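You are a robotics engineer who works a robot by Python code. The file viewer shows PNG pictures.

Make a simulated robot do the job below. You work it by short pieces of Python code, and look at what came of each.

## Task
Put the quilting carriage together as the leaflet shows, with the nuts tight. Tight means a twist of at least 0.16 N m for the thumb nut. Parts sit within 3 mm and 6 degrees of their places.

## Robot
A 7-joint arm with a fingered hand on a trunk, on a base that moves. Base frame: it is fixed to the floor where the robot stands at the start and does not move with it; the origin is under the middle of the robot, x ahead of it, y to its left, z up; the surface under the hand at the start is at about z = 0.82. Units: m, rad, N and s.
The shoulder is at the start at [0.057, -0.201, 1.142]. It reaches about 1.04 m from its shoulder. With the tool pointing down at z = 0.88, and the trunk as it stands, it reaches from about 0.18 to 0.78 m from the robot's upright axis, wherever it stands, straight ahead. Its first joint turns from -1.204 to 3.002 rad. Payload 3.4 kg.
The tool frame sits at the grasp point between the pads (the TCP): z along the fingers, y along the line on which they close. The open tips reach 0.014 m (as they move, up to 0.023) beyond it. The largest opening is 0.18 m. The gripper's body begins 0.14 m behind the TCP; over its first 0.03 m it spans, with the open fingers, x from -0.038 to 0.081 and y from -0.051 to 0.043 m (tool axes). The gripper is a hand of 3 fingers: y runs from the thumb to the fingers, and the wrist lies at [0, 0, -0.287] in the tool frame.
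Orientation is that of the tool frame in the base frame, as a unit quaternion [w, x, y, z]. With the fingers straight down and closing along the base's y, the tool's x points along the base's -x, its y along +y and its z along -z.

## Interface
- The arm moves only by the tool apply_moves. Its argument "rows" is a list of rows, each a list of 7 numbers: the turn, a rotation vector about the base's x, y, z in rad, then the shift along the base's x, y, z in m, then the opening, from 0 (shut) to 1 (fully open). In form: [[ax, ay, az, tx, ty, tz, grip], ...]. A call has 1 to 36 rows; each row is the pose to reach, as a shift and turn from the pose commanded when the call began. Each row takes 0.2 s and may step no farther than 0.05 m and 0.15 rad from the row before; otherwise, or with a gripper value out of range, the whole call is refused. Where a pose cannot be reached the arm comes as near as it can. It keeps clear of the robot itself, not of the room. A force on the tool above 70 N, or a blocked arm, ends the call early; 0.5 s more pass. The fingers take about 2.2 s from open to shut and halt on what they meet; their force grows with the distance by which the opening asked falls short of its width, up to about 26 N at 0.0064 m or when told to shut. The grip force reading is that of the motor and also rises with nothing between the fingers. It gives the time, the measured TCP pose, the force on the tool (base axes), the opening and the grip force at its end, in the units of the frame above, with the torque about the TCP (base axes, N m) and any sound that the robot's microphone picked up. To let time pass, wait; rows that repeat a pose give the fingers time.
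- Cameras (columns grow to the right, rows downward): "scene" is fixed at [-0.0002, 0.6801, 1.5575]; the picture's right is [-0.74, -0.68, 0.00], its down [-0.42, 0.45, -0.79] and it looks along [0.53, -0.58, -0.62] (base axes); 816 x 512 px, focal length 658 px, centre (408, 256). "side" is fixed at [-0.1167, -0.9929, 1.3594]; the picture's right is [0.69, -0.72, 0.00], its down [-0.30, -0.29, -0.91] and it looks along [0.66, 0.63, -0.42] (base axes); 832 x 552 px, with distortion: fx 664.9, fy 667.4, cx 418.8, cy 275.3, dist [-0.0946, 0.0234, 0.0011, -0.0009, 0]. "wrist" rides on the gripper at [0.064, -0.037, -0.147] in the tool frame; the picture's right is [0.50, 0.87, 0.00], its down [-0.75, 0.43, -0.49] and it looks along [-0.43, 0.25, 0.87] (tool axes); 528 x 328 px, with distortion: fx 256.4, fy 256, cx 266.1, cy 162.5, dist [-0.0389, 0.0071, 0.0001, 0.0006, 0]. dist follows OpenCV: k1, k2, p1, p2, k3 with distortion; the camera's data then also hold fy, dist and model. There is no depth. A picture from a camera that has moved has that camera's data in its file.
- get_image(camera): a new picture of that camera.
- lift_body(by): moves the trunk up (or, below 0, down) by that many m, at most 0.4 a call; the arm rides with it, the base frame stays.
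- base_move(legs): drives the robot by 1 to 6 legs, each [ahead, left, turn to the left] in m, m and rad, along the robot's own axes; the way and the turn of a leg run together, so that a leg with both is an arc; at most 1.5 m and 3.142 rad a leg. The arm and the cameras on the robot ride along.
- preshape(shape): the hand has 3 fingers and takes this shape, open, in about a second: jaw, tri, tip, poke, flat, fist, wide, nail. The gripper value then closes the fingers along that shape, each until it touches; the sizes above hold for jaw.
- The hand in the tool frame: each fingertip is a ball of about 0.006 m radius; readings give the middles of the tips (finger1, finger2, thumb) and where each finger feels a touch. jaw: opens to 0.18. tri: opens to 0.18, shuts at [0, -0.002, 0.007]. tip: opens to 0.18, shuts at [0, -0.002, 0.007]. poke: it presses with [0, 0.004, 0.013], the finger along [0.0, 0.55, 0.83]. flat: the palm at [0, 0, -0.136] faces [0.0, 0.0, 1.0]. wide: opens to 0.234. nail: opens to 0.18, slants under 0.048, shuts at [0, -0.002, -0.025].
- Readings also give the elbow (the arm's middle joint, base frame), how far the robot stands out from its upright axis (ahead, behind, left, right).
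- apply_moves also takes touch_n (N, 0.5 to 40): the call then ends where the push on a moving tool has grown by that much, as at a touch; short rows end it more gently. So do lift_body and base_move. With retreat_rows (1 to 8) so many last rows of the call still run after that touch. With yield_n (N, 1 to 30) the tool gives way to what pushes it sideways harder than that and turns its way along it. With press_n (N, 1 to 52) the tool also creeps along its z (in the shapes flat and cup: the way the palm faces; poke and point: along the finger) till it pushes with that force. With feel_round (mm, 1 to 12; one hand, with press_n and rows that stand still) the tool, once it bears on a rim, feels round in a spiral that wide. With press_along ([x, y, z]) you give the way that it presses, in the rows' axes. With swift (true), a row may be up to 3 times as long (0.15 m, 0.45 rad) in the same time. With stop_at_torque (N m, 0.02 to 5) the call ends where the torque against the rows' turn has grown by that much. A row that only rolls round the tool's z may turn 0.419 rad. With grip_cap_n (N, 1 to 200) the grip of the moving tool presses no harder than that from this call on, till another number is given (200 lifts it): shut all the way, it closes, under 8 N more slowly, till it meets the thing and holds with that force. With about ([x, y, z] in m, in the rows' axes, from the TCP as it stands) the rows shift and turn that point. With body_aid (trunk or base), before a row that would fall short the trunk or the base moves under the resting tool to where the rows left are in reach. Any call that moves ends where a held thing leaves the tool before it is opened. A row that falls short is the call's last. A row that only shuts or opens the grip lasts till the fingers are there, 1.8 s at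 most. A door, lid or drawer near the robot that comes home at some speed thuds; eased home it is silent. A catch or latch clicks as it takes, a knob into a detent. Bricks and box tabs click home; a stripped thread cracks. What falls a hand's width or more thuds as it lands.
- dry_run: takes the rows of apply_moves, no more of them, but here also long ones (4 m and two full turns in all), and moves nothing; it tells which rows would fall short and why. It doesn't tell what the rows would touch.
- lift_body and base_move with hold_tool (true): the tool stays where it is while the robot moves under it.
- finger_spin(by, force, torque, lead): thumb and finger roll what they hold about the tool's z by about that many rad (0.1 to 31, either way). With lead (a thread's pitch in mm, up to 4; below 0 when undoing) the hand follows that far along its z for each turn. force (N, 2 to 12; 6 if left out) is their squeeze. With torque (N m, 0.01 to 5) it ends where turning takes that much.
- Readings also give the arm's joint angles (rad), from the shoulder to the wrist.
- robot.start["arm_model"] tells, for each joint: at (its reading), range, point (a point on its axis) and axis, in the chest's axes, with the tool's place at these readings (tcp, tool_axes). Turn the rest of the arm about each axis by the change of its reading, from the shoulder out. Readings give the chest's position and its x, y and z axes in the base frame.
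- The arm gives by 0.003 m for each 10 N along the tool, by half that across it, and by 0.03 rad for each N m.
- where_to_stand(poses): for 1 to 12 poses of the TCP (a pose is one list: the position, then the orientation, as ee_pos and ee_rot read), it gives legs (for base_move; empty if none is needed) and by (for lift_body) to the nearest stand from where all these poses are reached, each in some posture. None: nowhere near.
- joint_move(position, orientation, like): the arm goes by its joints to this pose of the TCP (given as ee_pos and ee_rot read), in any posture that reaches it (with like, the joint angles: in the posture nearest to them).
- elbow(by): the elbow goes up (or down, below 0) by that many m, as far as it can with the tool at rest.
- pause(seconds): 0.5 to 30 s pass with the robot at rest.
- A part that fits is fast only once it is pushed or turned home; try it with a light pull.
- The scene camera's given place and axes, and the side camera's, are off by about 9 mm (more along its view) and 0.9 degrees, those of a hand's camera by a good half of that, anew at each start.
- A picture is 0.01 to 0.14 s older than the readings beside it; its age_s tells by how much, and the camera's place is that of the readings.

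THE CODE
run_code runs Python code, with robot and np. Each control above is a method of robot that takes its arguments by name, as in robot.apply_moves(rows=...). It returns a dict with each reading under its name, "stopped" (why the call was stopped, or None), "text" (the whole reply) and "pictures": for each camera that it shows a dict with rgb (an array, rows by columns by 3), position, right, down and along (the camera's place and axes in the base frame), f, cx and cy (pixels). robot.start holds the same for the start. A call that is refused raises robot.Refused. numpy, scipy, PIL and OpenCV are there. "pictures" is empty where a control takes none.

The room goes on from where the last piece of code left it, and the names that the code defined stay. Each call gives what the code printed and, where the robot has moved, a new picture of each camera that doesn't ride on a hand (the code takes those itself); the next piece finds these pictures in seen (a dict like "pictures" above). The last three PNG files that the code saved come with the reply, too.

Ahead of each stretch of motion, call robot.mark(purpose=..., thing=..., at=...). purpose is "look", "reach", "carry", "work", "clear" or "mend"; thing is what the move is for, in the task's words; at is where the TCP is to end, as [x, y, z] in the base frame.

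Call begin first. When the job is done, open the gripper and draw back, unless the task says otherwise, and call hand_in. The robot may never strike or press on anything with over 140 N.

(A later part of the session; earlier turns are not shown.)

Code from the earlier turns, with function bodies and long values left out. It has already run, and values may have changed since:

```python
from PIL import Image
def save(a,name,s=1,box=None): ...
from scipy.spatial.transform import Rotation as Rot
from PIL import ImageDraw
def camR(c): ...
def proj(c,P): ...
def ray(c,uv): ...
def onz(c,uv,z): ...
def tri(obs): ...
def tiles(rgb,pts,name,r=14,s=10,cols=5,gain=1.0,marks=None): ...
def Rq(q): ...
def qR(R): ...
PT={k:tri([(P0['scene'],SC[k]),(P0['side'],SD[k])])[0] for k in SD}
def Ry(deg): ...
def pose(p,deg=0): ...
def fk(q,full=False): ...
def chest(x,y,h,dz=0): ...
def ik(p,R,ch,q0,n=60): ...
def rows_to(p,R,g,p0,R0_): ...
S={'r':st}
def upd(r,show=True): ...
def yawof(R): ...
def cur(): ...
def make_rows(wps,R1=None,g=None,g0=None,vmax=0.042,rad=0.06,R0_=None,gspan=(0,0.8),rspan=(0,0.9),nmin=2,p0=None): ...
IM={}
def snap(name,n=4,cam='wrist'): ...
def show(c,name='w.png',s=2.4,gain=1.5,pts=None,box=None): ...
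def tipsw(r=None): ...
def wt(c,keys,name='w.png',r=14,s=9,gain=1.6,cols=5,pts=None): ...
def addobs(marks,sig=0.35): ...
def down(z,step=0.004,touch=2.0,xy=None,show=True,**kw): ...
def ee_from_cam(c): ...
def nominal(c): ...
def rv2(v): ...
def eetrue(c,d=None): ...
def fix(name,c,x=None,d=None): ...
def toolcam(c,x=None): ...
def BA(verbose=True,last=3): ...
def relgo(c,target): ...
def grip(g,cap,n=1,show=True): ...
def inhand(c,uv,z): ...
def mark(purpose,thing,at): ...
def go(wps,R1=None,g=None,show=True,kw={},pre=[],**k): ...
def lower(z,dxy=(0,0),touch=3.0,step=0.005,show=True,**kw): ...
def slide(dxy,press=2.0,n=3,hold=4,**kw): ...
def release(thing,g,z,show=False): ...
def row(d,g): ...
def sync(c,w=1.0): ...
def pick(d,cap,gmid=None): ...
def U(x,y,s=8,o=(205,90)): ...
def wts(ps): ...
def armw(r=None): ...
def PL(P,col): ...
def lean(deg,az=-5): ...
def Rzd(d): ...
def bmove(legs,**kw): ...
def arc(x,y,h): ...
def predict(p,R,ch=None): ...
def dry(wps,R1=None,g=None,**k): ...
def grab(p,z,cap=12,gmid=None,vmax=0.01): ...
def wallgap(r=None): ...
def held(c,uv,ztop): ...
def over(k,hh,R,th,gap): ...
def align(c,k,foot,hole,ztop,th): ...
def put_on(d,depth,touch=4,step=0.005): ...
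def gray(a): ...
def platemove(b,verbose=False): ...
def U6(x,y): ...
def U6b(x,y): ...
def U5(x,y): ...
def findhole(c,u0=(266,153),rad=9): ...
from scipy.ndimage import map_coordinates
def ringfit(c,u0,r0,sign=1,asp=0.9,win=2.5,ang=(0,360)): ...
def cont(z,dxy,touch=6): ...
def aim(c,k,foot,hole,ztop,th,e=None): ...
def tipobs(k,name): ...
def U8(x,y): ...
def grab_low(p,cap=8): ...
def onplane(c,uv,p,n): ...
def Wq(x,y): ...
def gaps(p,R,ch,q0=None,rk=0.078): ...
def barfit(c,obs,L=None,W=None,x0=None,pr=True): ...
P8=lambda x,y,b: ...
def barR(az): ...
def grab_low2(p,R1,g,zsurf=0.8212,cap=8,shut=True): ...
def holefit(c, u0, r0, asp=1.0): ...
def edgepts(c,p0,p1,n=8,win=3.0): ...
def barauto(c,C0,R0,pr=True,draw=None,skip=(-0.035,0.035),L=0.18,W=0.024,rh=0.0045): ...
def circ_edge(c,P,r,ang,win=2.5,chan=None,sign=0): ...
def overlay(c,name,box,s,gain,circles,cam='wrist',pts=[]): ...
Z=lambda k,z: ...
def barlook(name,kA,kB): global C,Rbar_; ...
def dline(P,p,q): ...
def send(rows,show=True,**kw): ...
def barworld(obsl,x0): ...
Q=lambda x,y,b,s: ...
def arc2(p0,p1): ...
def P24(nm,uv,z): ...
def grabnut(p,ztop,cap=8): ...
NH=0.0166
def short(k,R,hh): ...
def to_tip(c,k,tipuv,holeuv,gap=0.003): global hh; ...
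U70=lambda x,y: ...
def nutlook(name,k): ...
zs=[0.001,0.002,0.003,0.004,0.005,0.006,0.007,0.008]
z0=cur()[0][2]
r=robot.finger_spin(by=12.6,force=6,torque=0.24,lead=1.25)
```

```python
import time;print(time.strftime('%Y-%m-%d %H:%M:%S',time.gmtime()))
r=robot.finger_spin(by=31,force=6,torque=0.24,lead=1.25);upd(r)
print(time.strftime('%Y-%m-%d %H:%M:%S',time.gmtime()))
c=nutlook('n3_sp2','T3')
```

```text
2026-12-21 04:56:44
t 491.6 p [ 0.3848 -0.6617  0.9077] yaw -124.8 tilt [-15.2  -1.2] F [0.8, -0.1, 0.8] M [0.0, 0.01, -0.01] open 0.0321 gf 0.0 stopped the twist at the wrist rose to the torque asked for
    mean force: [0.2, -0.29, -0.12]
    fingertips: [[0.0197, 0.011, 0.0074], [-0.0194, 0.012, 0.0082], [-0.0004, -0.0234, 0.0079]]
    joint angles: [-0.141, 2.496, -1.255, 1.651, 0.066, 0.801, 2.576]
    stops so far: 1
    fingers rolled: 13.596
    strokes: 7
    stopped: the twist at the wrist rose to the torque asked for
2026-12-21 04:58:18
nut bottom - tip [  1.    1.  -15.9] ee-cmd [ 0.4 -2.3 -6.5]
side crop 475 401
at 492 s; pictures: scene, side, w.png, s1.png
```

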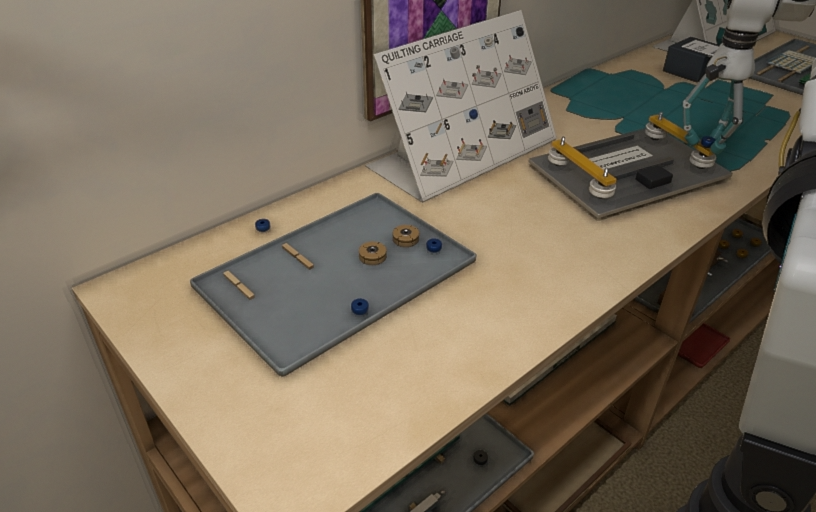

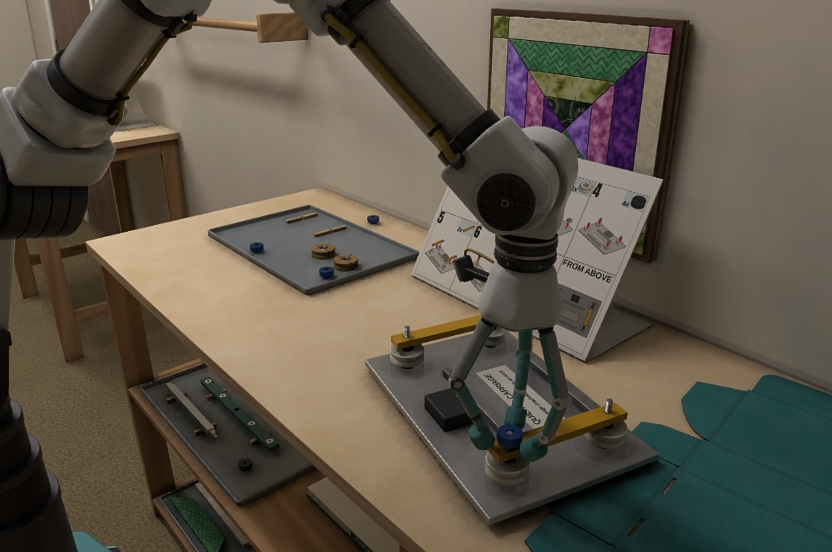

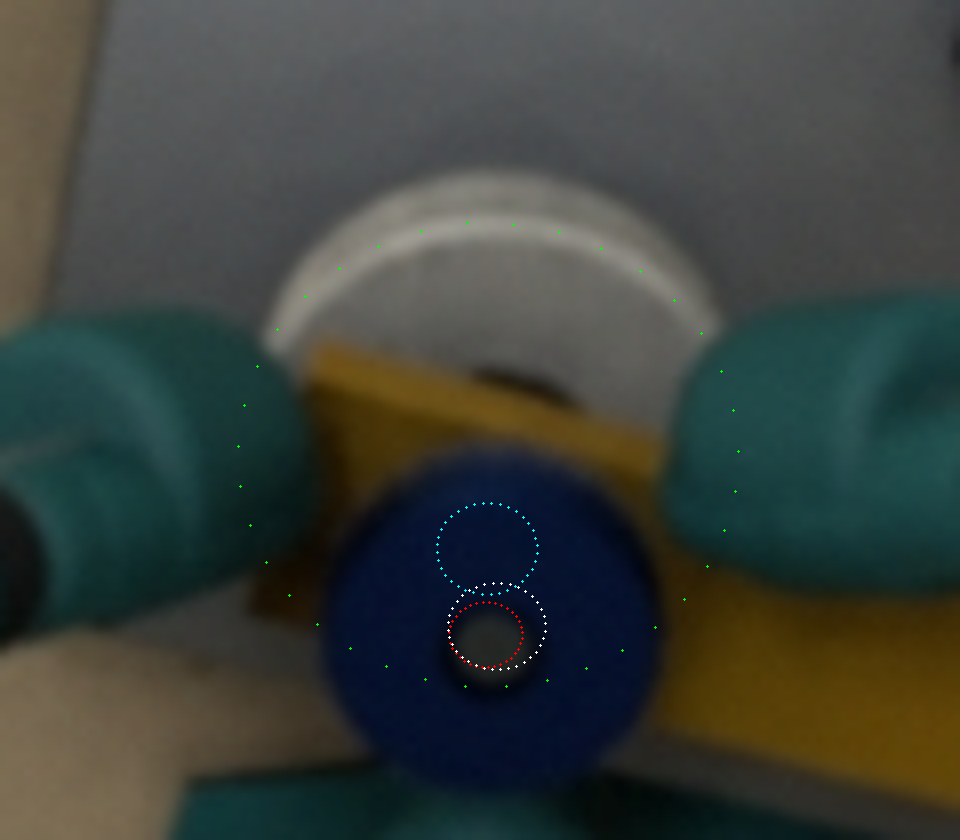

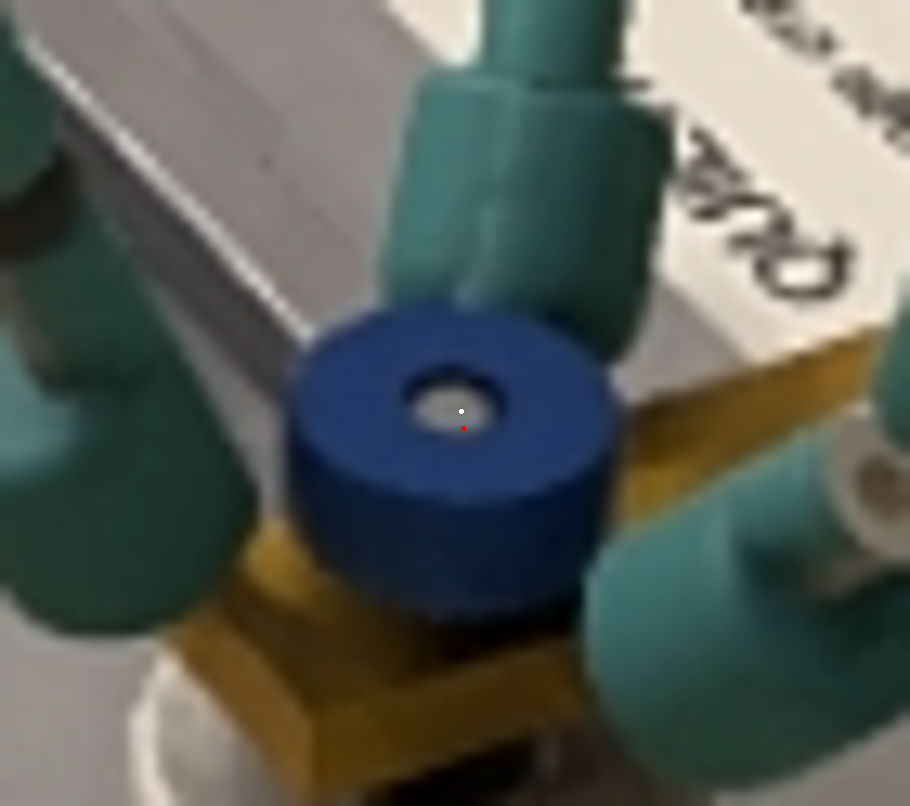

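```python
def resync(c):
    pe,Re=eetrue(c);S['cmd']=pe.copy();S['Rc']=Re.copy();S['g']=S['r']['opening']/0.18
resync(c);y0=yawof(cur()[1]);zt=S['Rc'][:,2]
rows=[[0,0,0,0,0,0,0.0]]+[[float(x) for x in zt*a]+[0,0,0,0.0] for a in np.arange(0.02,0.33,0.02)]
r=send(rows,grip_cap_n=14,stop_at_torque=0.22);print('turned',np.radians(y0-yawof(cur()[1])))
r=robot.pause(seconds=0.5);upd(r)
c=snap('n3_chk');show(c,'w.png',s=8,gain=2.5,pts={},box=(205,85,325,190))
```

```text
t 495.9 p [ 0.3841 -0.6621  0.9064] yaw -133.5 tilt [-13.6  -3.7] F [-0.9, -1.3, 0.3] M [-0.01, -0.01, 0.22] open 0.0238 gf 13.8 stopped stopped in row 11: the torque grew by the amount asked; the commanded pose is now the measured one
    fingertips: [[0.0169, 0.0095, 0.007], [-0.0138, 0.0102, 0.0067], [-0.0005, -0.0165, 0.0072]]
    touch: [[0.0137, 0.007, 0.0068], [-0.0109, 0.0079, 0.007], [0.0017, -0.0131, 0.0069]]
    joint angles: [-0.171, 2.512, -1.267, 1.67, 0.124, 0.792, 2.683]
    joints allow a turn about the tool's z of: [0.524, -6.283]
    stops so far: 1
    stopped in row 11: the torque grew by the amount asked; the commanded pose is now the measured one
    cmd reset
    err [0. 0. 0.]
turned 0.1511892981511142
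t 496.5 p [ 0.3845 -0.6622  0.9067] yaw -133.5 tilt [-13.6  -3.7] F [-0.7, -1.2, 0.0] M [0.02, 0.01, 0.24] open 0.0243 gf 14.0 stopped None
    mean force: [-1.17, -0.6, -0.33]
    fingertips: [[0.0169, 0.0095, 0.007], [-0.0138, 0.0102, 0.0067], [-0.0005, -0.0165, 0.0072]]
    touch: [[0.0142, 0.0067, 0.0067], [-0.0102, 0.0079, 0.0075], [0.0009, -0.0141, 0.0074]]
    joint angles: [-0.171, 2.512, -1.267, 1.667, 0.126, 0.794, 2.683]
    stops so far: 1
at 496 s; pictures: scene, side, w.png
```

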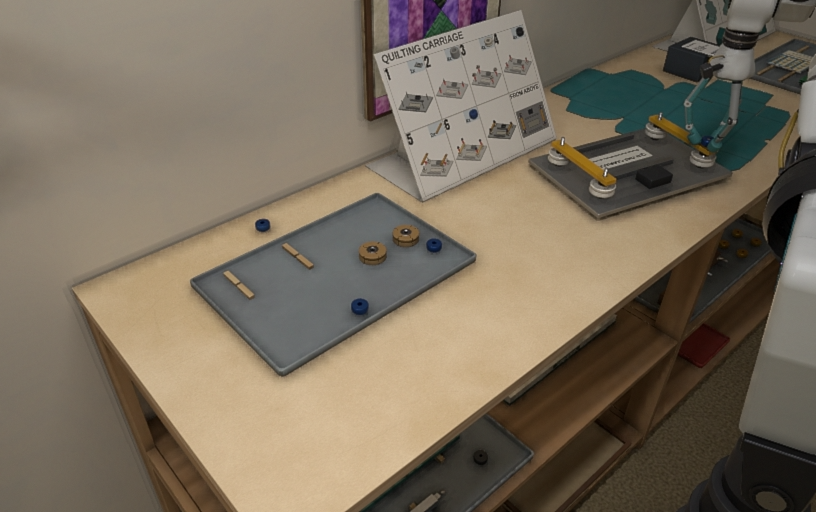

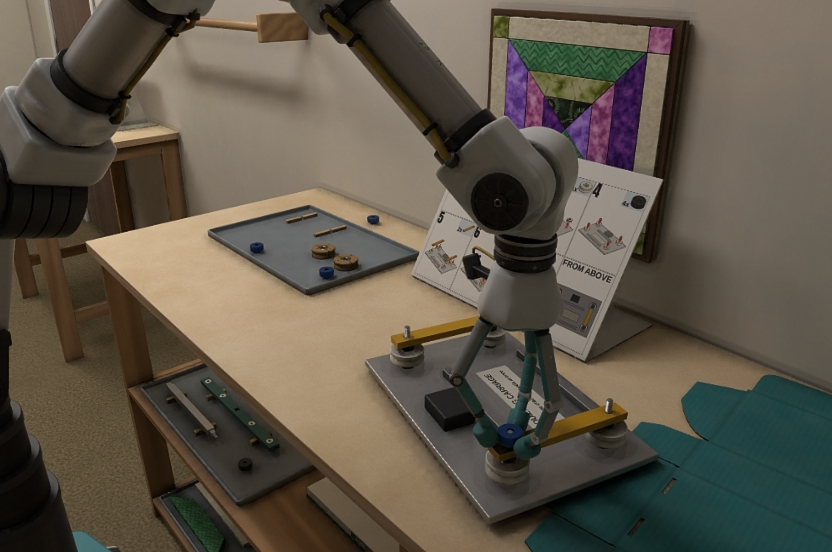

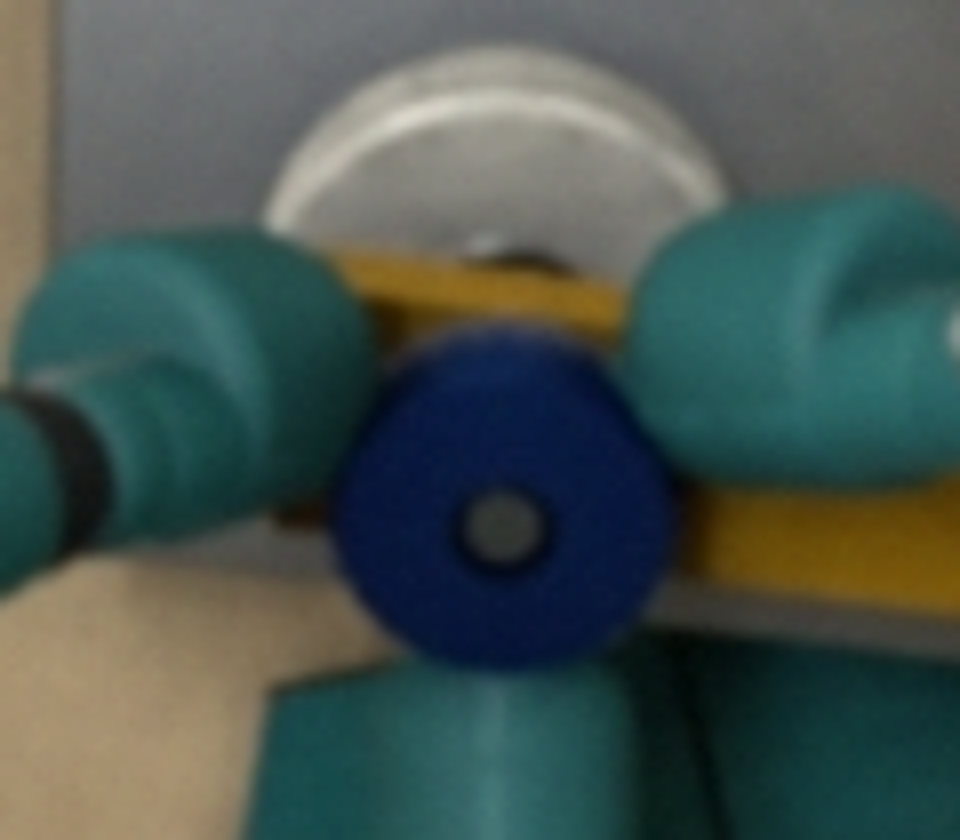

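```python
resync(c)
release('thumb nut',0.21,0.945,show=True)
c=snap('n3_done');cs=snap('side_n3done',n=6,cam='side');platemove(cs)
show(cs,'s1.png',s=7,gain=1.4,pts={},box=(475,385,645,500))
RN=Ry(44);th_=np.r_[PT['N1'][:2],0.873]
print(Rot.from_matrix(RN@S['Rc'].T).as_rotvec())
wps=[[0.42,-0.57,0.965],[0.58,-0.16,0.95],[0.615,-0.06,0.91],th_]
dry(wps,RN,0.2,rad=0.08,rspan=(0,0.92))
```

```text
t 498.5 p [ 0.3846 -0.6605  0.9456] yaw -133.8 tilt [-12.9  -5.5] F [0.1, 0.1, -0.4] M [0.01, 0.02, 0.0] open 0.0378 gf 0.1 stopped None
    fingertips: [[0.0227, 0.0132, 0.0069], [-0.0217, 0.0133, 0.0068], [0.0, -0.0254, 0.0074]]
    joint angles: [-0.152, 2.571, -1.29, 1.653, 0.129, 0.871, 2.684]
    joints allow a turn about the tool's z of: [0.349, -6.283]
    stops so far: 1
    err [-0.4  1.5  0.6]
plate moved mm,mm,mrad [1.19 0.3  3.55] patches 5
[0.02098668 0.00680751 3.09823238]
28 every row is in reach
at 499 s; pictures: scene, side, s1.png
```

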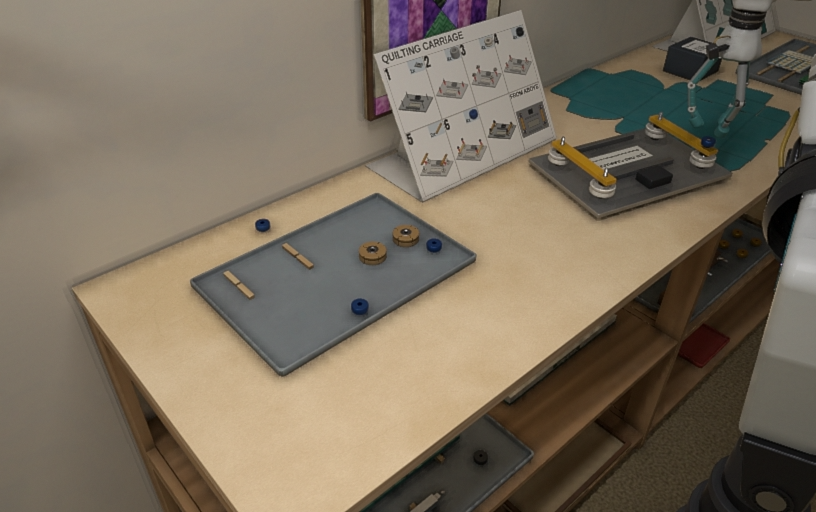

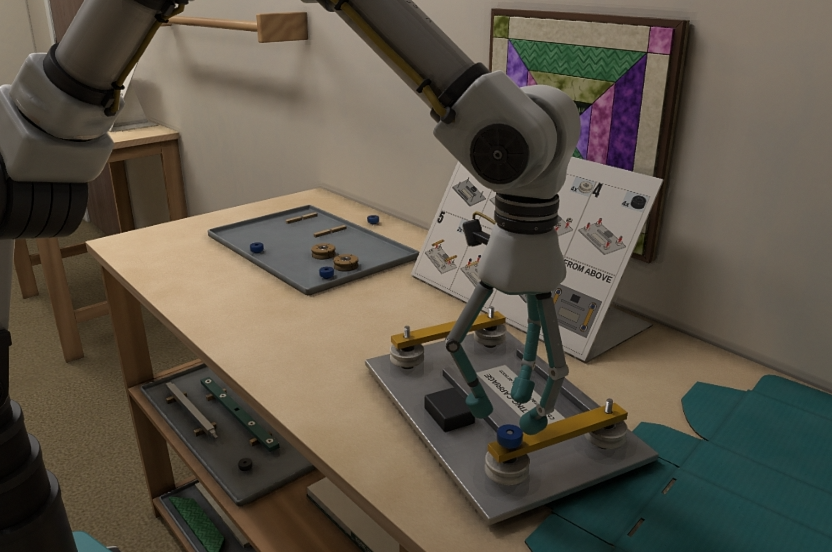

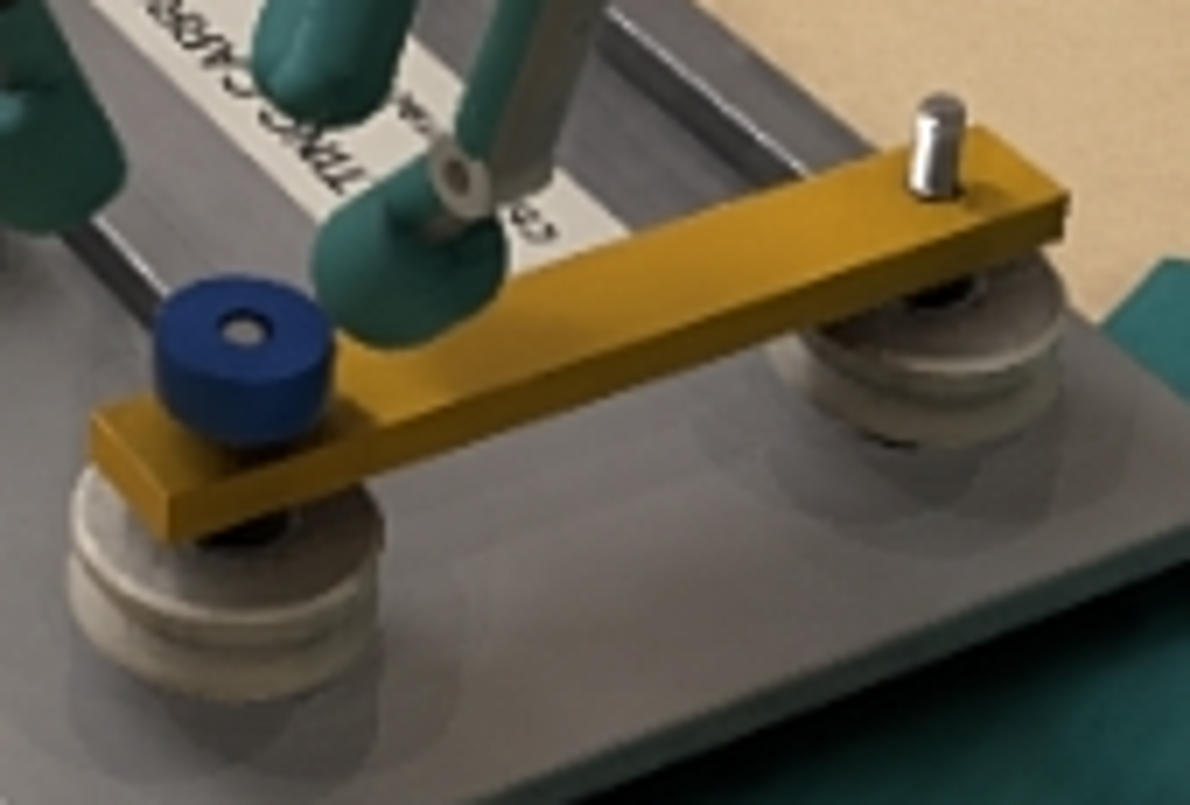

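```python
mark('reach','thumb nut',[0.617,-0.0545,0.8445])
r=go(wps,RN,0.2,rad=0.08,rspan=(0,0.92))
c=snap('n1_h');sync(c,0.7);print(Rot.from_matrix(eetrue(c)[1]@S['Rc'].T).as_rotvec())
show(c,'w1.png',s=2.4,pts={k:PT[k] for k in('N1','B1')});show(c,'w.png',s=8,gain=2.0,pts={'N1':PT['N1']},box=(205,85,325,190))
```

```text
t 504.5 p [ 0.6167 -0.0553  0.8741] yaw 43.7 tilt [0. 0.] F [1.0, 1.0, 0.0] M [0.0, 0.0, -0.01] open 0.0369 gf 0.0 stopped None
    fingertips: [[0.0213, 0.0125, 0.0072], [-0.0202, 0.0132, 0.0073], [-0.0002, -0.0242, 0.0069]]
    joint angles: [-0.923, 2.553, 0.757, 1.517, -1.068, 1.147, 1.641]
    joints allow a turn about the tool's z of: [1.396, -4.712]
    stops so far: 1
    err [-0.5 -0.8  1.1]
[ 0.00021438  0.00061051 -0.00654636]
at 504 s; pictures: scene, side, w1.png, w.png
```

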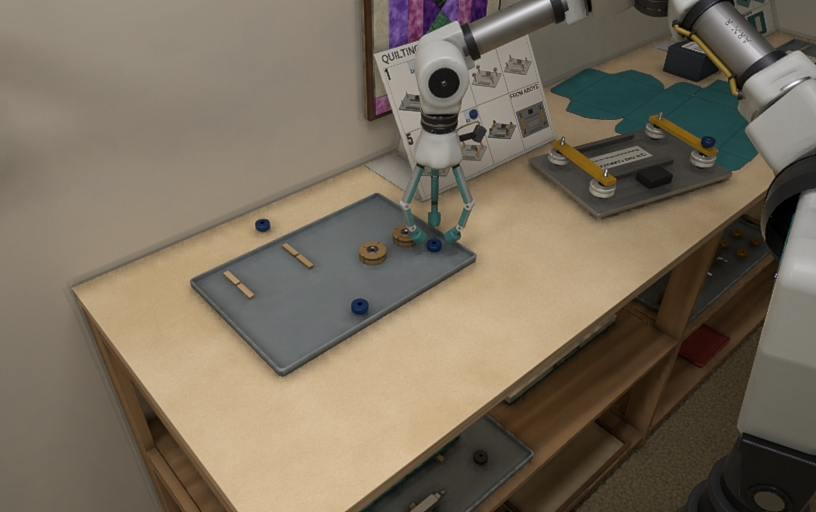

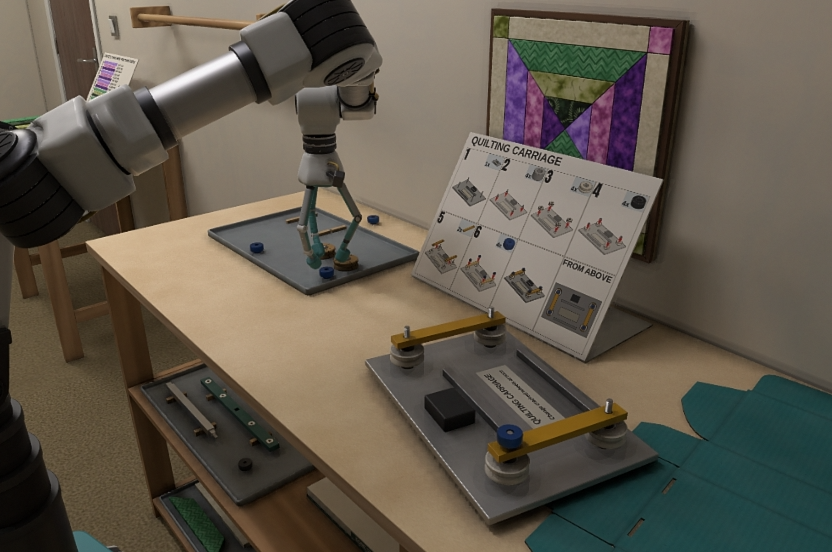

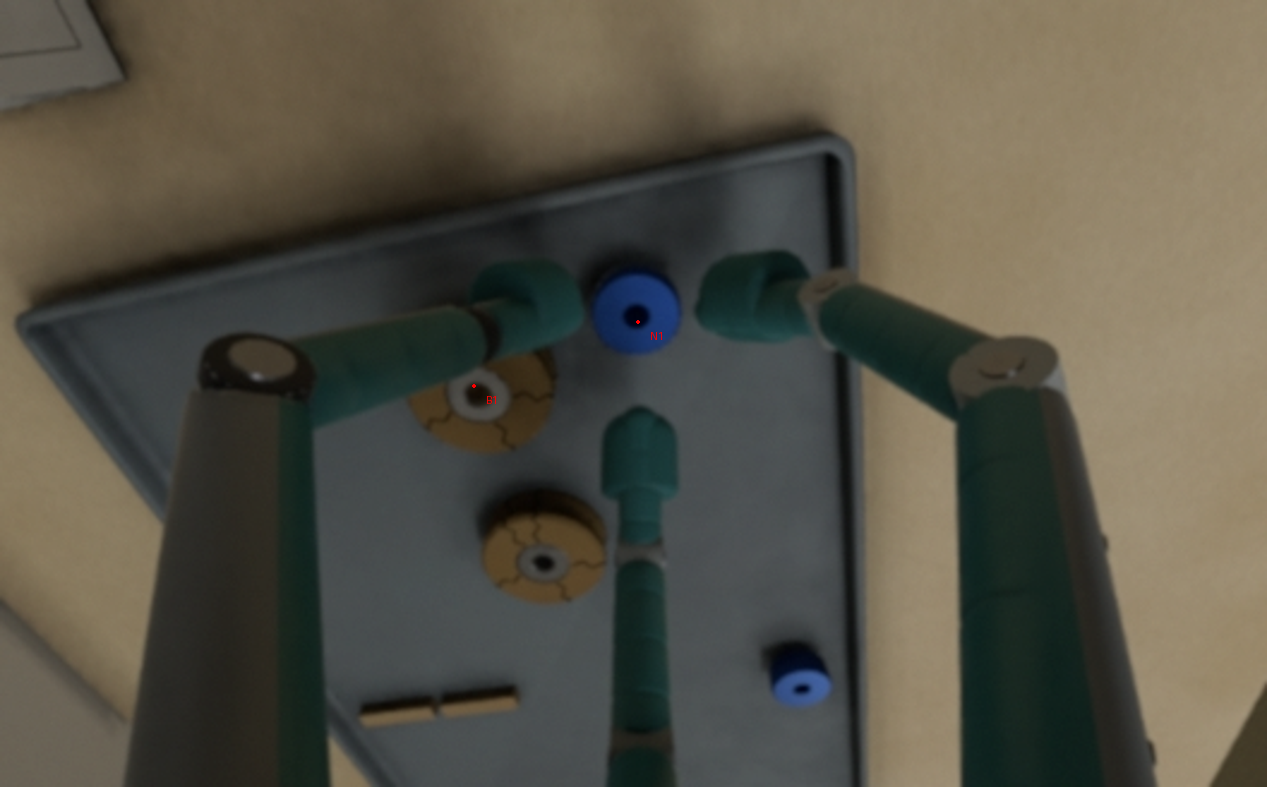

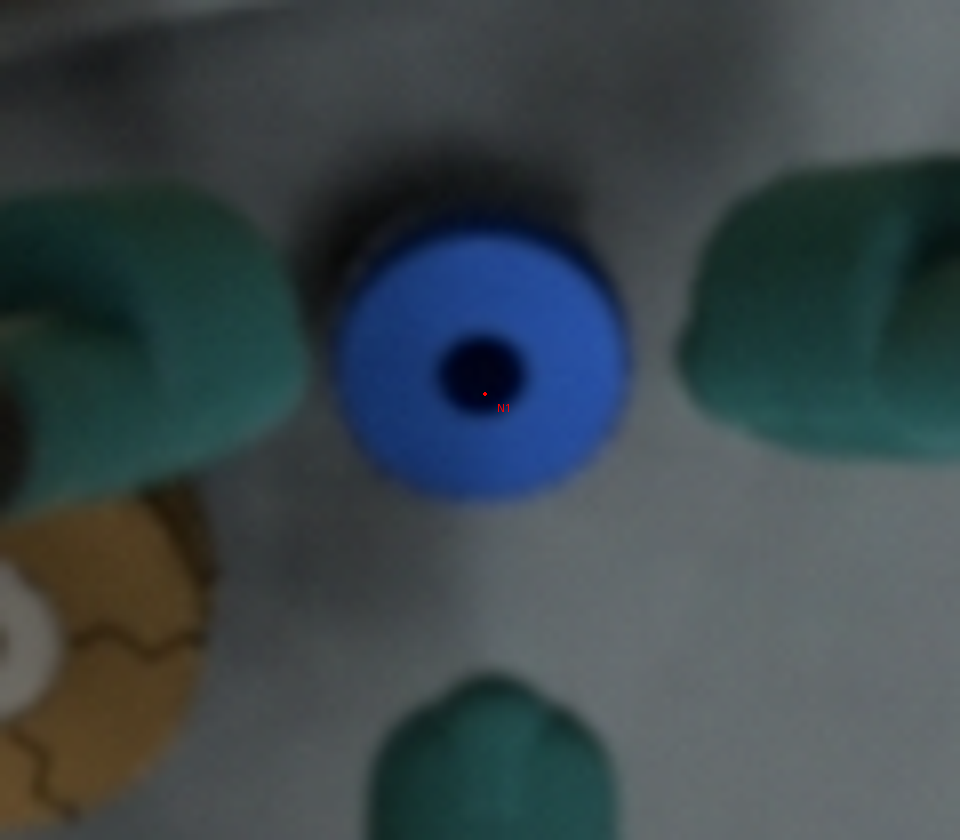

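```python
def grabnut(p,ztop,cap=8):
    t=np.array([p[0],p[1],ztop+0.0017]);t[:2]-=(S['Rc']@[0,0,0.007])[:2];d=t-S['cmd']
    rows=[row([d[0]*min(1,2.5*f),d[1]*min(1,2.5*f),d[2]*f],S['g']) for f in(0.15,0.32,0.5,0.67,0.82,0.93,1)]
    r=send(rows,touch_n=2.5)
    if r['stopped']: return None
    print('off',((cur()[0]-t)*1000).round(1))
    return send([row([0,0,0],0)],grip_cap_n=cap)
cf=fix('wrist',c);n=onz(cf,U8(483,376),0.8428);print(n,onz(cf,np.array([(540,212),(740,168)])/2.4,0.8365))
r=grabnut(0.85*n+0.15*PT['N1'],0.8428)
c=snap('n1_g');show(c,'w.png',s=8,gain=2.0,pts={'N1':n},box=(205,85,325,190))
```

```text
[ 0.61689376 -0.05629273  0.8428    ] [[ 0.63587667 -0.09433809  0.8365    ]
 [ 0.57606412 -0.09013     0.8365    ]]
t 506.3 p [ 0.6172 -0.0549  0.8442] yaw 43.7 tilt [0. 0.] F [0.5, 0.3, 0.5] M [0.03, 0.0, -0.02] open 0.0369 gf 0.0 stopped None
    fingertips: [[0.0213, 0.0125, 0.0072], [-0.0202, 0.0132, 0.0073], [-0.0002, -0.0242, 0.0069]]
    joint angles: [-0.963, 2.566, 0.737, 1.517, -1.082, 1.091, 1.651]
    joints allow a turn about the tool's z of: [1.222, -4.712]
    stops so far: 1
    err [ 0.3  1.1 -0.3]
off [ 0.3  1.1 -0.3]
t 507.4 p [ 0.6169 -0.0549  0.844 ] yaw 43.7 tilt [0. 0.] F [0.1, 0.0, 0.2] M [0.01, 0.02, -0.01] open 0.026 gf 8.7 stopped None
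    mean force: [-0.06, -0.18, 0.24]
    fingertips: [[0.0172, 0.0088, 0.0071], [-0.0164, 0.0086, 0.0068], [0.0003, -0.0172, 0.0061]]
    touch: [[0.0139, 0.008, 0.0073], [-0.0122, 0.0086, 0.0076], [0.0002, -0.013, 0.0071]]
    joint angles: [-0.963, 2.566, 0.737, 1.518, -1.084, 1.091, 1.651]
    joints allow a turn about the tool's z of: [1.222, -4.712]
    stops so far: 1
    err [-0.   1.1 -0.5]
at 507 s; pictures: scene, side, w.png
```

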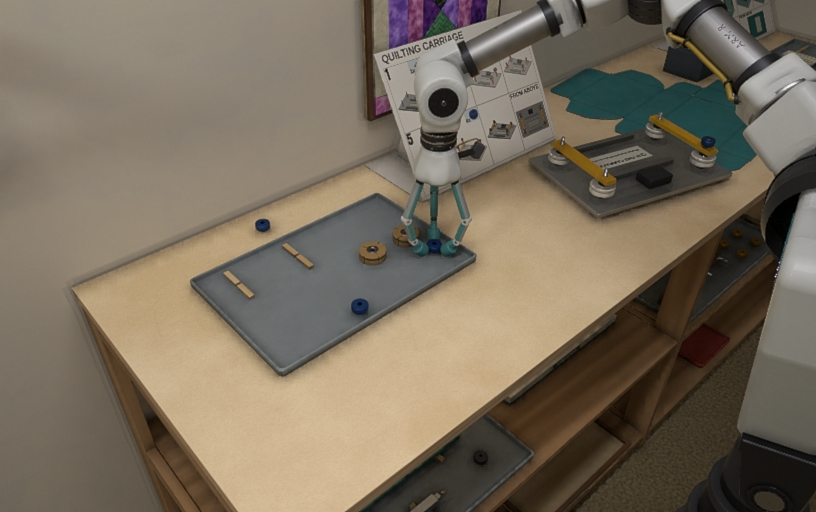

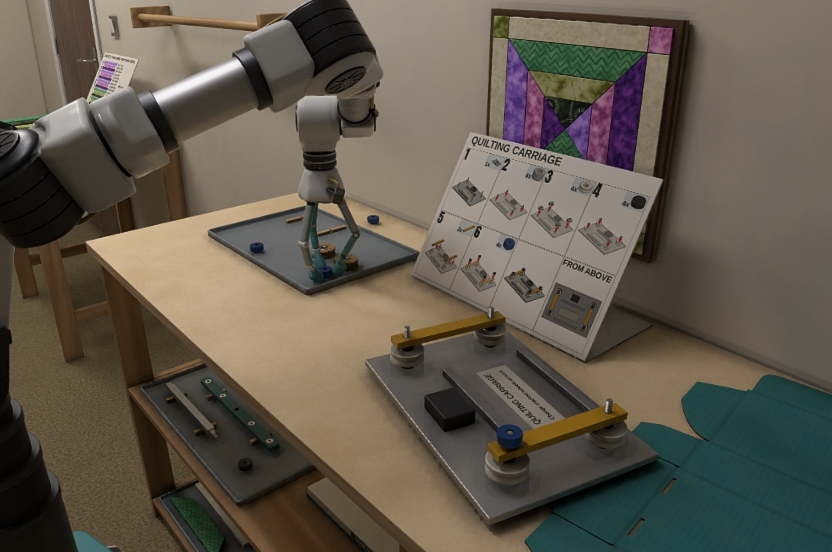

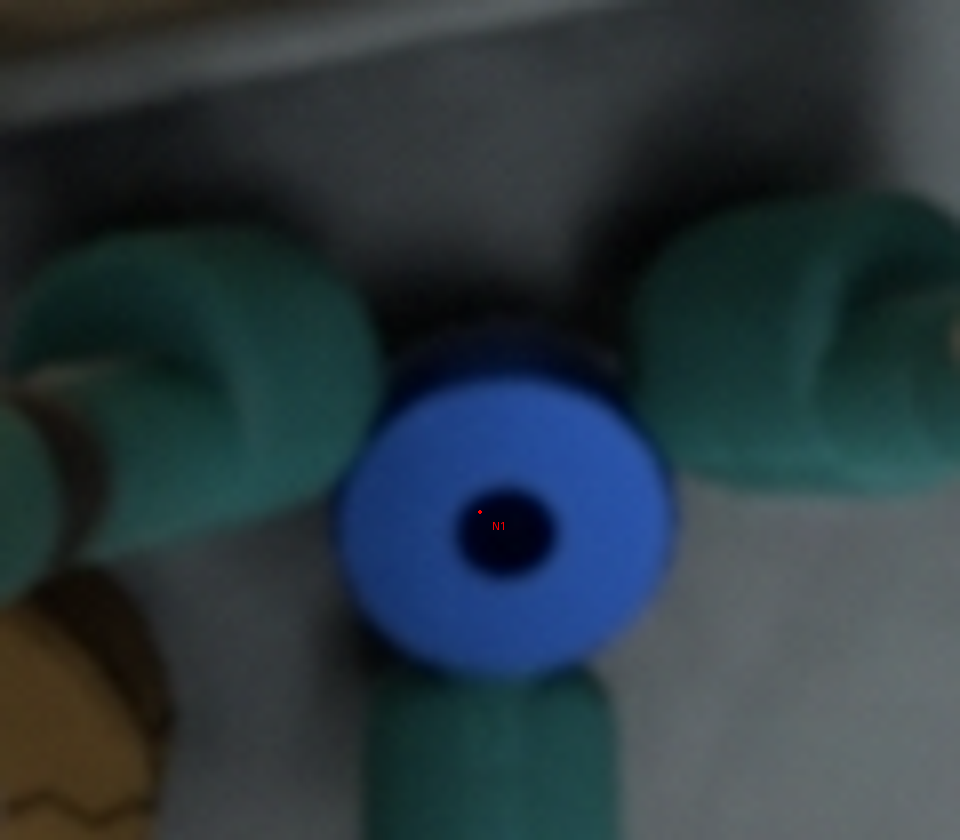

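```python
hh=held(c,U8(506,532),0.8428);sync(c,0.5)
RS=Ry(114);t=short('T4',RS,hh);p=S['cmd'].copy()
wps=[p+[-0.003,0,0.07],[0.55,-0.32,0.965],[0.51,-0.65,0.968],t]
print(t);dry(wps,RS,rad=0.08,vmax=0.045,rspan=(0.1,0.9))
mark('carry','thumb nut',[PT['T4'][0],PT['T4'][1],0.914])
r=go(wps,RS,rad=0.08,vmax=0.045,rspan=(0.1,0.9))
c=snap('n1_s');overlay(c,'w.png',(205,70,325,175),8,2.0,[(PT['T4'],0.003,(255,0,0))])
```

```text
in hand [0.4 1.9 1.1]
[ 0.50737085 -0.70231913  0.93987492]
19 every row is in reach
t 512.4 p [ 0.5085 -0.699   0.9394] yaw 113.4 tilt [-3.9 -2.2] F [-0.2, 0.3, -0.1] M [-0.01, 0.0, -0.02] open 0.0254 gf 7.7 stopped None
    fingertips: [[0.0161, 0.0102, 0.0067], [-0.0164, 0.0086, 0.0068], [-0.0002, -0.0161, 0.0064]]
    touch: [[0.013, 0.0079, 0.0069], [-0.0122, 0.0088, 0.0069], [-0.0002, -0.0131, 0.0073]]
    joint angles: [-0.201, 1.529, 0.693, 0.946, -1.84, 1.847, -0.901]
    joints allow a turn about the tool's z of: [3.84, -1.92]
    stops so far: 1
    err [ 1.1  3.3 -0.5]
at 512 s; pictures: scene, side, w.png
```

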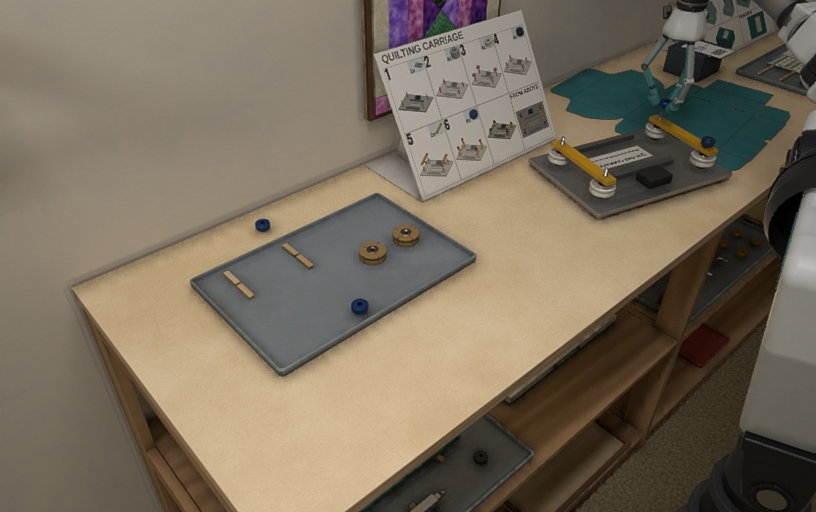

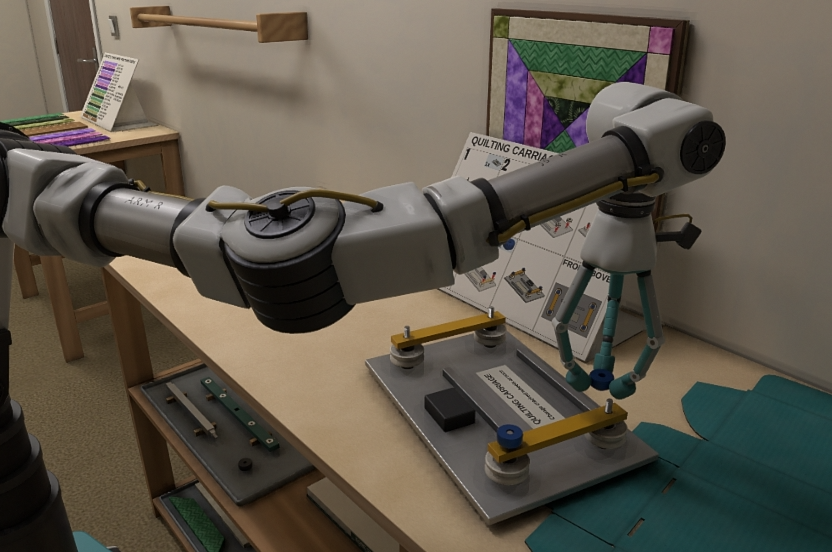

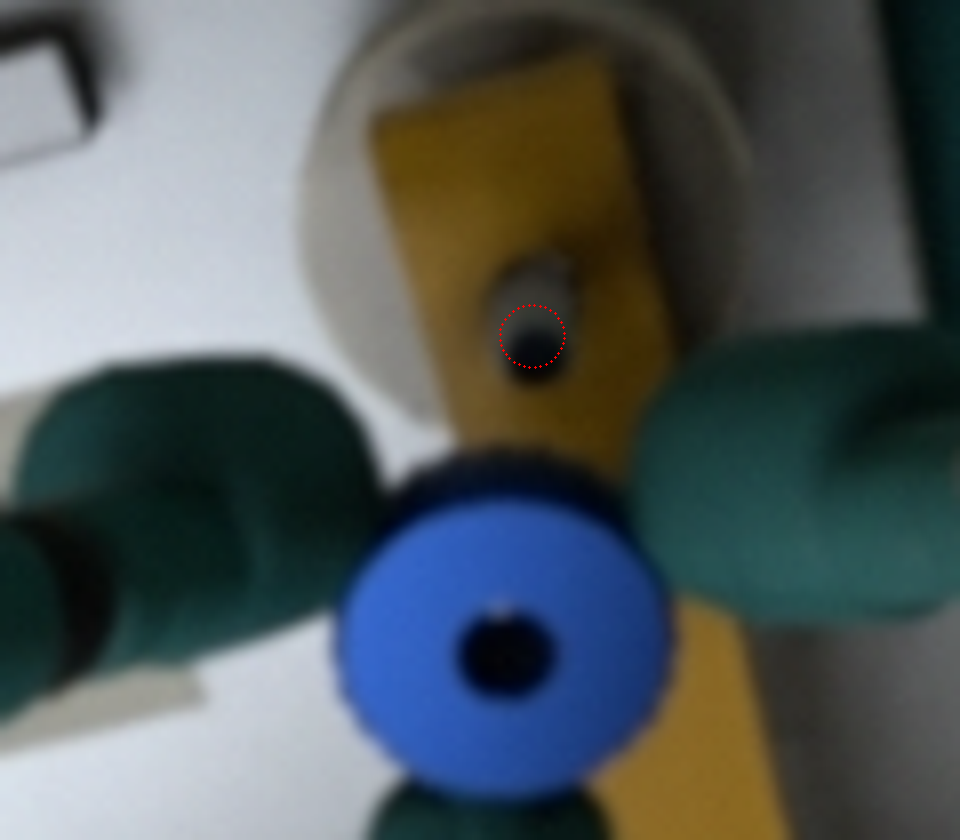

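```python
def to_tip(c,k,tipuv,holeuv,gap=0.004):
    global hh
    pe,Re=eetrue(c);tip=onz(fix('wrist',c),tipuv,0.9054);tip[2]=0.9042;hh=inhand(c,holeuv,hh[2])
    print('tip-PT',((tip-PT[k])*1000).round(1),'hh',(hh*1000).round(1),'ee-cmd',((pe-S['cmd'])*1000).round(1),'tilt',(Re[:2,2]*1000).round(1))
    PT[k]=tip.copy();S['cmd']=S['cmd']+0.7*(pe-S['cmd'])
    t=tip+[0,0,NH+gap]-Re@hh
    return go([t+[0,0,0.006],t],vmax=0.009,rad=0.006)
r=to_tip(c,'T4',U70(534,351),U70(506,652))
c=nutlook('n1_o','T4')
```

```text
tip-PT [-0.9  0.5  0. ] hh [0.4 1.9 1.1] ee-cmd [ 1.1  3.1 -0.3] tilt [-3.7 -2. ]
t 513.5 p [ 0.516  -0.7095  0.9263] yaw 113.7 tilt [-8.3 -1.7] F [0.4, -0.1, 0.5] M [0.01, -0.03, 0.01] open 0.0253 gf 7.7 stopped None
    fingertips: [[0.0161, 0.0102, 0.0067], [-0.0148, 0.0104, 0.007], [-0.0002, -0.0161, 0.0064]]
    touch: [[0.0132, 0.0082, 0.0072], [-0.0121, 0.0078, 0.0067], [0.0003, -0.0125, 0.006]]
    joint angles: [-0.264, 1.59, 0.602, 0.86, -1.714, 1.747, -0.932]
    joints allow a turn about the tool's z of: [3.84, -1.92]
    stops so far: 1
    err [-1.9  0.6  0.4]
nut bottom - tip [-1.5 -0.7  4.6] ee-cmd [-1.5 -0.7  0.6]
side crop 574 369
at 514 s; pictures: scene, side, w.png, s1.png
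```

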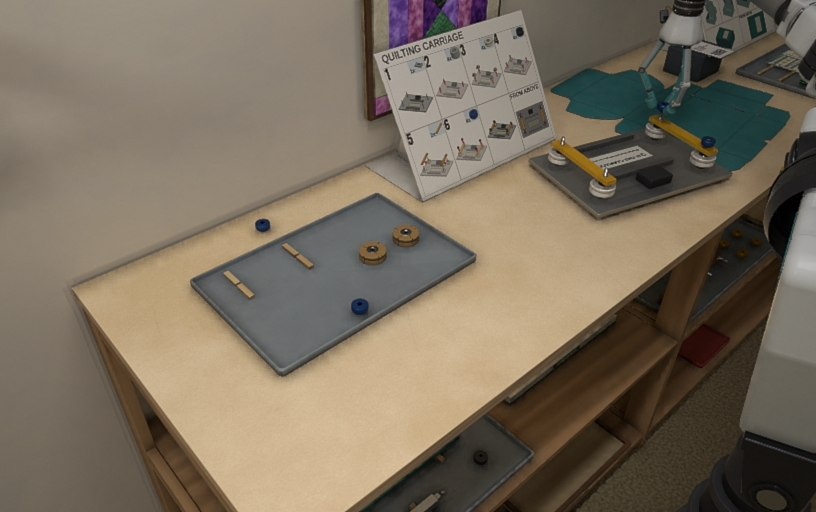

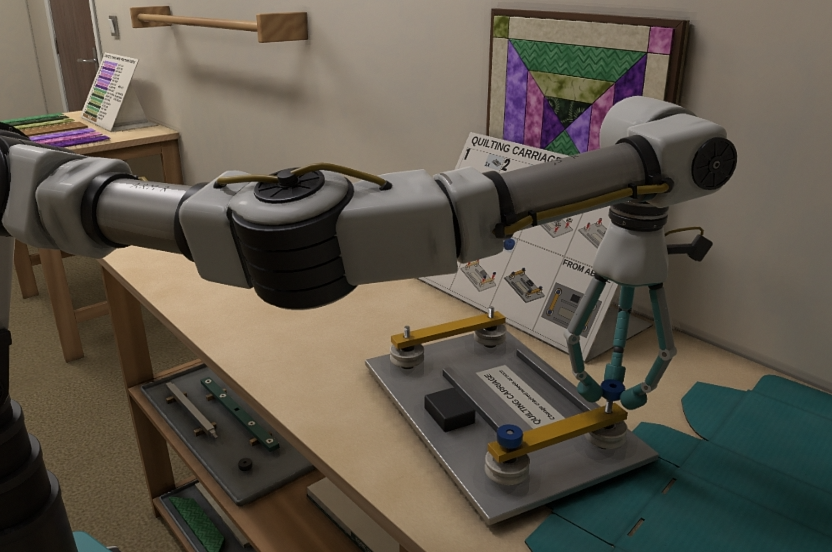

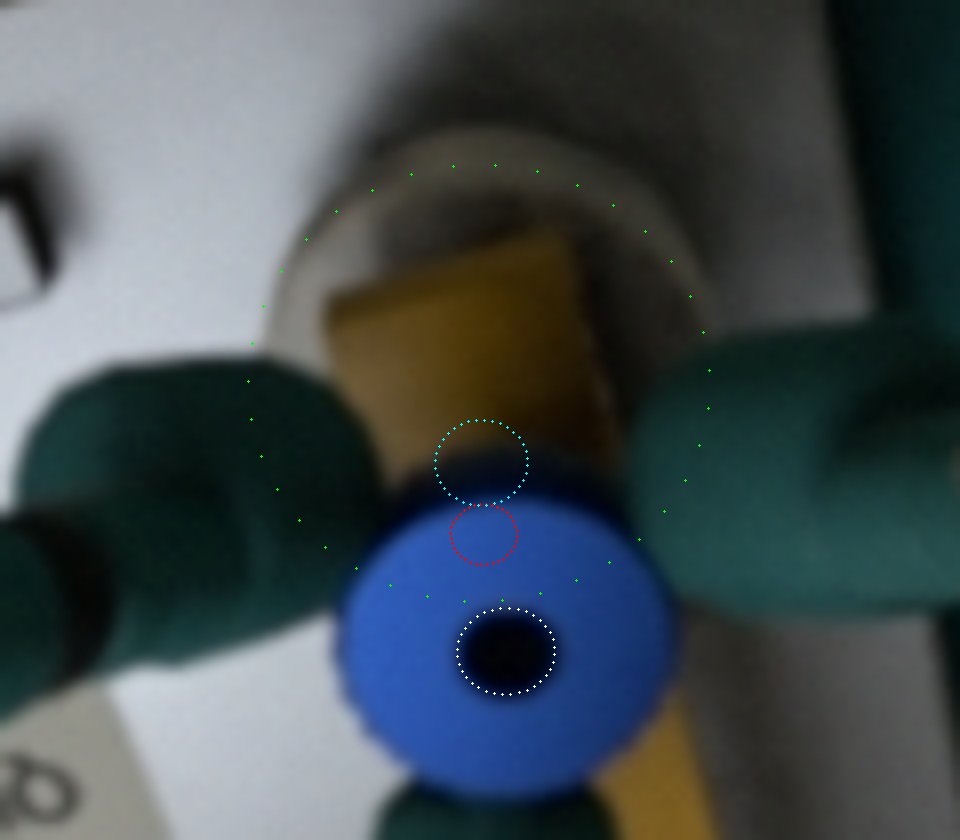

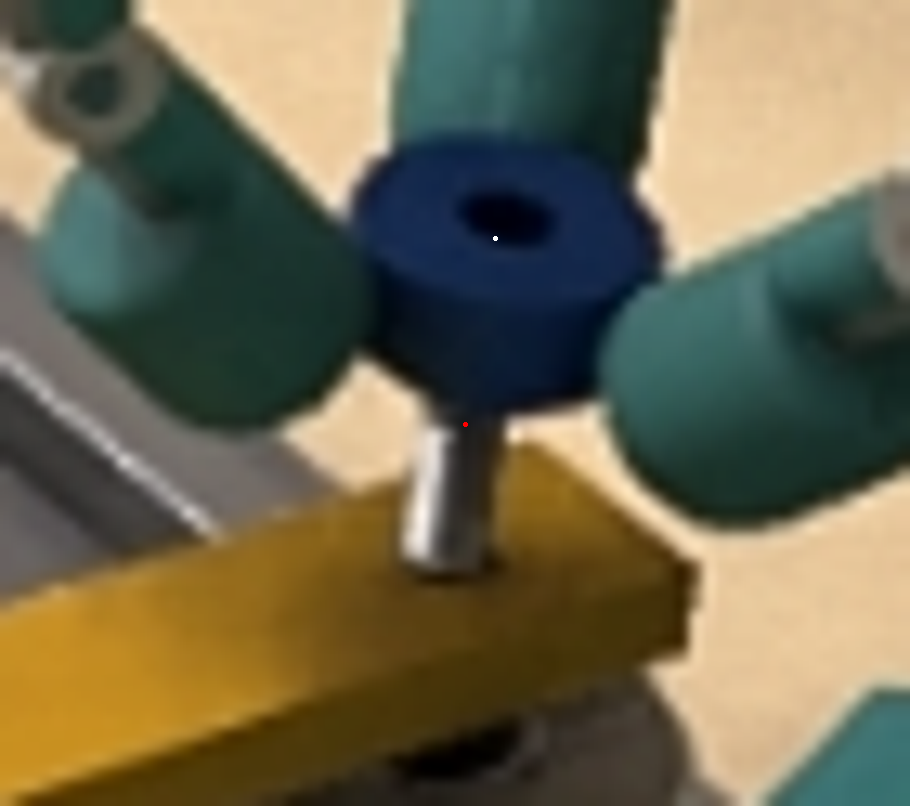

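```python
def shiftby(c0,c1,k,z=0.8885,rad=(0.010,0.030)):
    """how far the scene near stud k seems shifted in c1 against c0 (bar plane)"""
    f0,f1=fix('wrist',c0),fix('wrist',c1);xs=np.arange(-0.04,0.0401,0.0005);X,Y=np.meshgrid(xs,xs);P=np.c_[X.ravel()+PT[k][0],Y.ravel()+PT[k][1],np.full(X.size,z)]
    out=[]
    for c,f in((c0,f0),(c1,f1)):
        a=c['rgb'].astype(np.float32);u=proj(f,P);im=np.stack([map_coordinates(a[...,i],[u[:,1]-0.5,u[:,0]-0.5],order=3).reshape(X.shape) for i in range(3)],-1);out.append(im)
    im=np.clip(np.hstack(out)[::-1]*2.2,0,255).astype(np.uint8);im=Image.fromarray(im).resize((im.shape[1]*4,im.shape[0]*4),Image.BICUBIC);d=ImageDraw.Draw(im);n=len(xs)*4
    for o in(0,n):
        for i in range(0,n,80): d.line([o+i+2,0,o+i+2,n],fill=(0,255,0));d.line([o,i+2,o+n,i+2],fill=(0,255,0))
    im.save('w.png')
shiftby(IM['n1_s'],IM['n1_o'],'T4')
for nm,uv in(('n1_s',[(370,128),(606,58)]),('n1_o',[(326,318),(566,245)])):
    print(((onz(fix('wrist',IM[nm]),np.array([U70(*p) for p in uv]),0.8885)-PT['T4'])*1000).round(1))
```

```text
[[ 22.3   2.6 -15.7]
 [ 14.3 -19.3 -15.7]]
[[ 20.8   2.8 -15.7]
 [ 13.2 -19.2 -15.7]]
at 514 s; pictures: w.png
```

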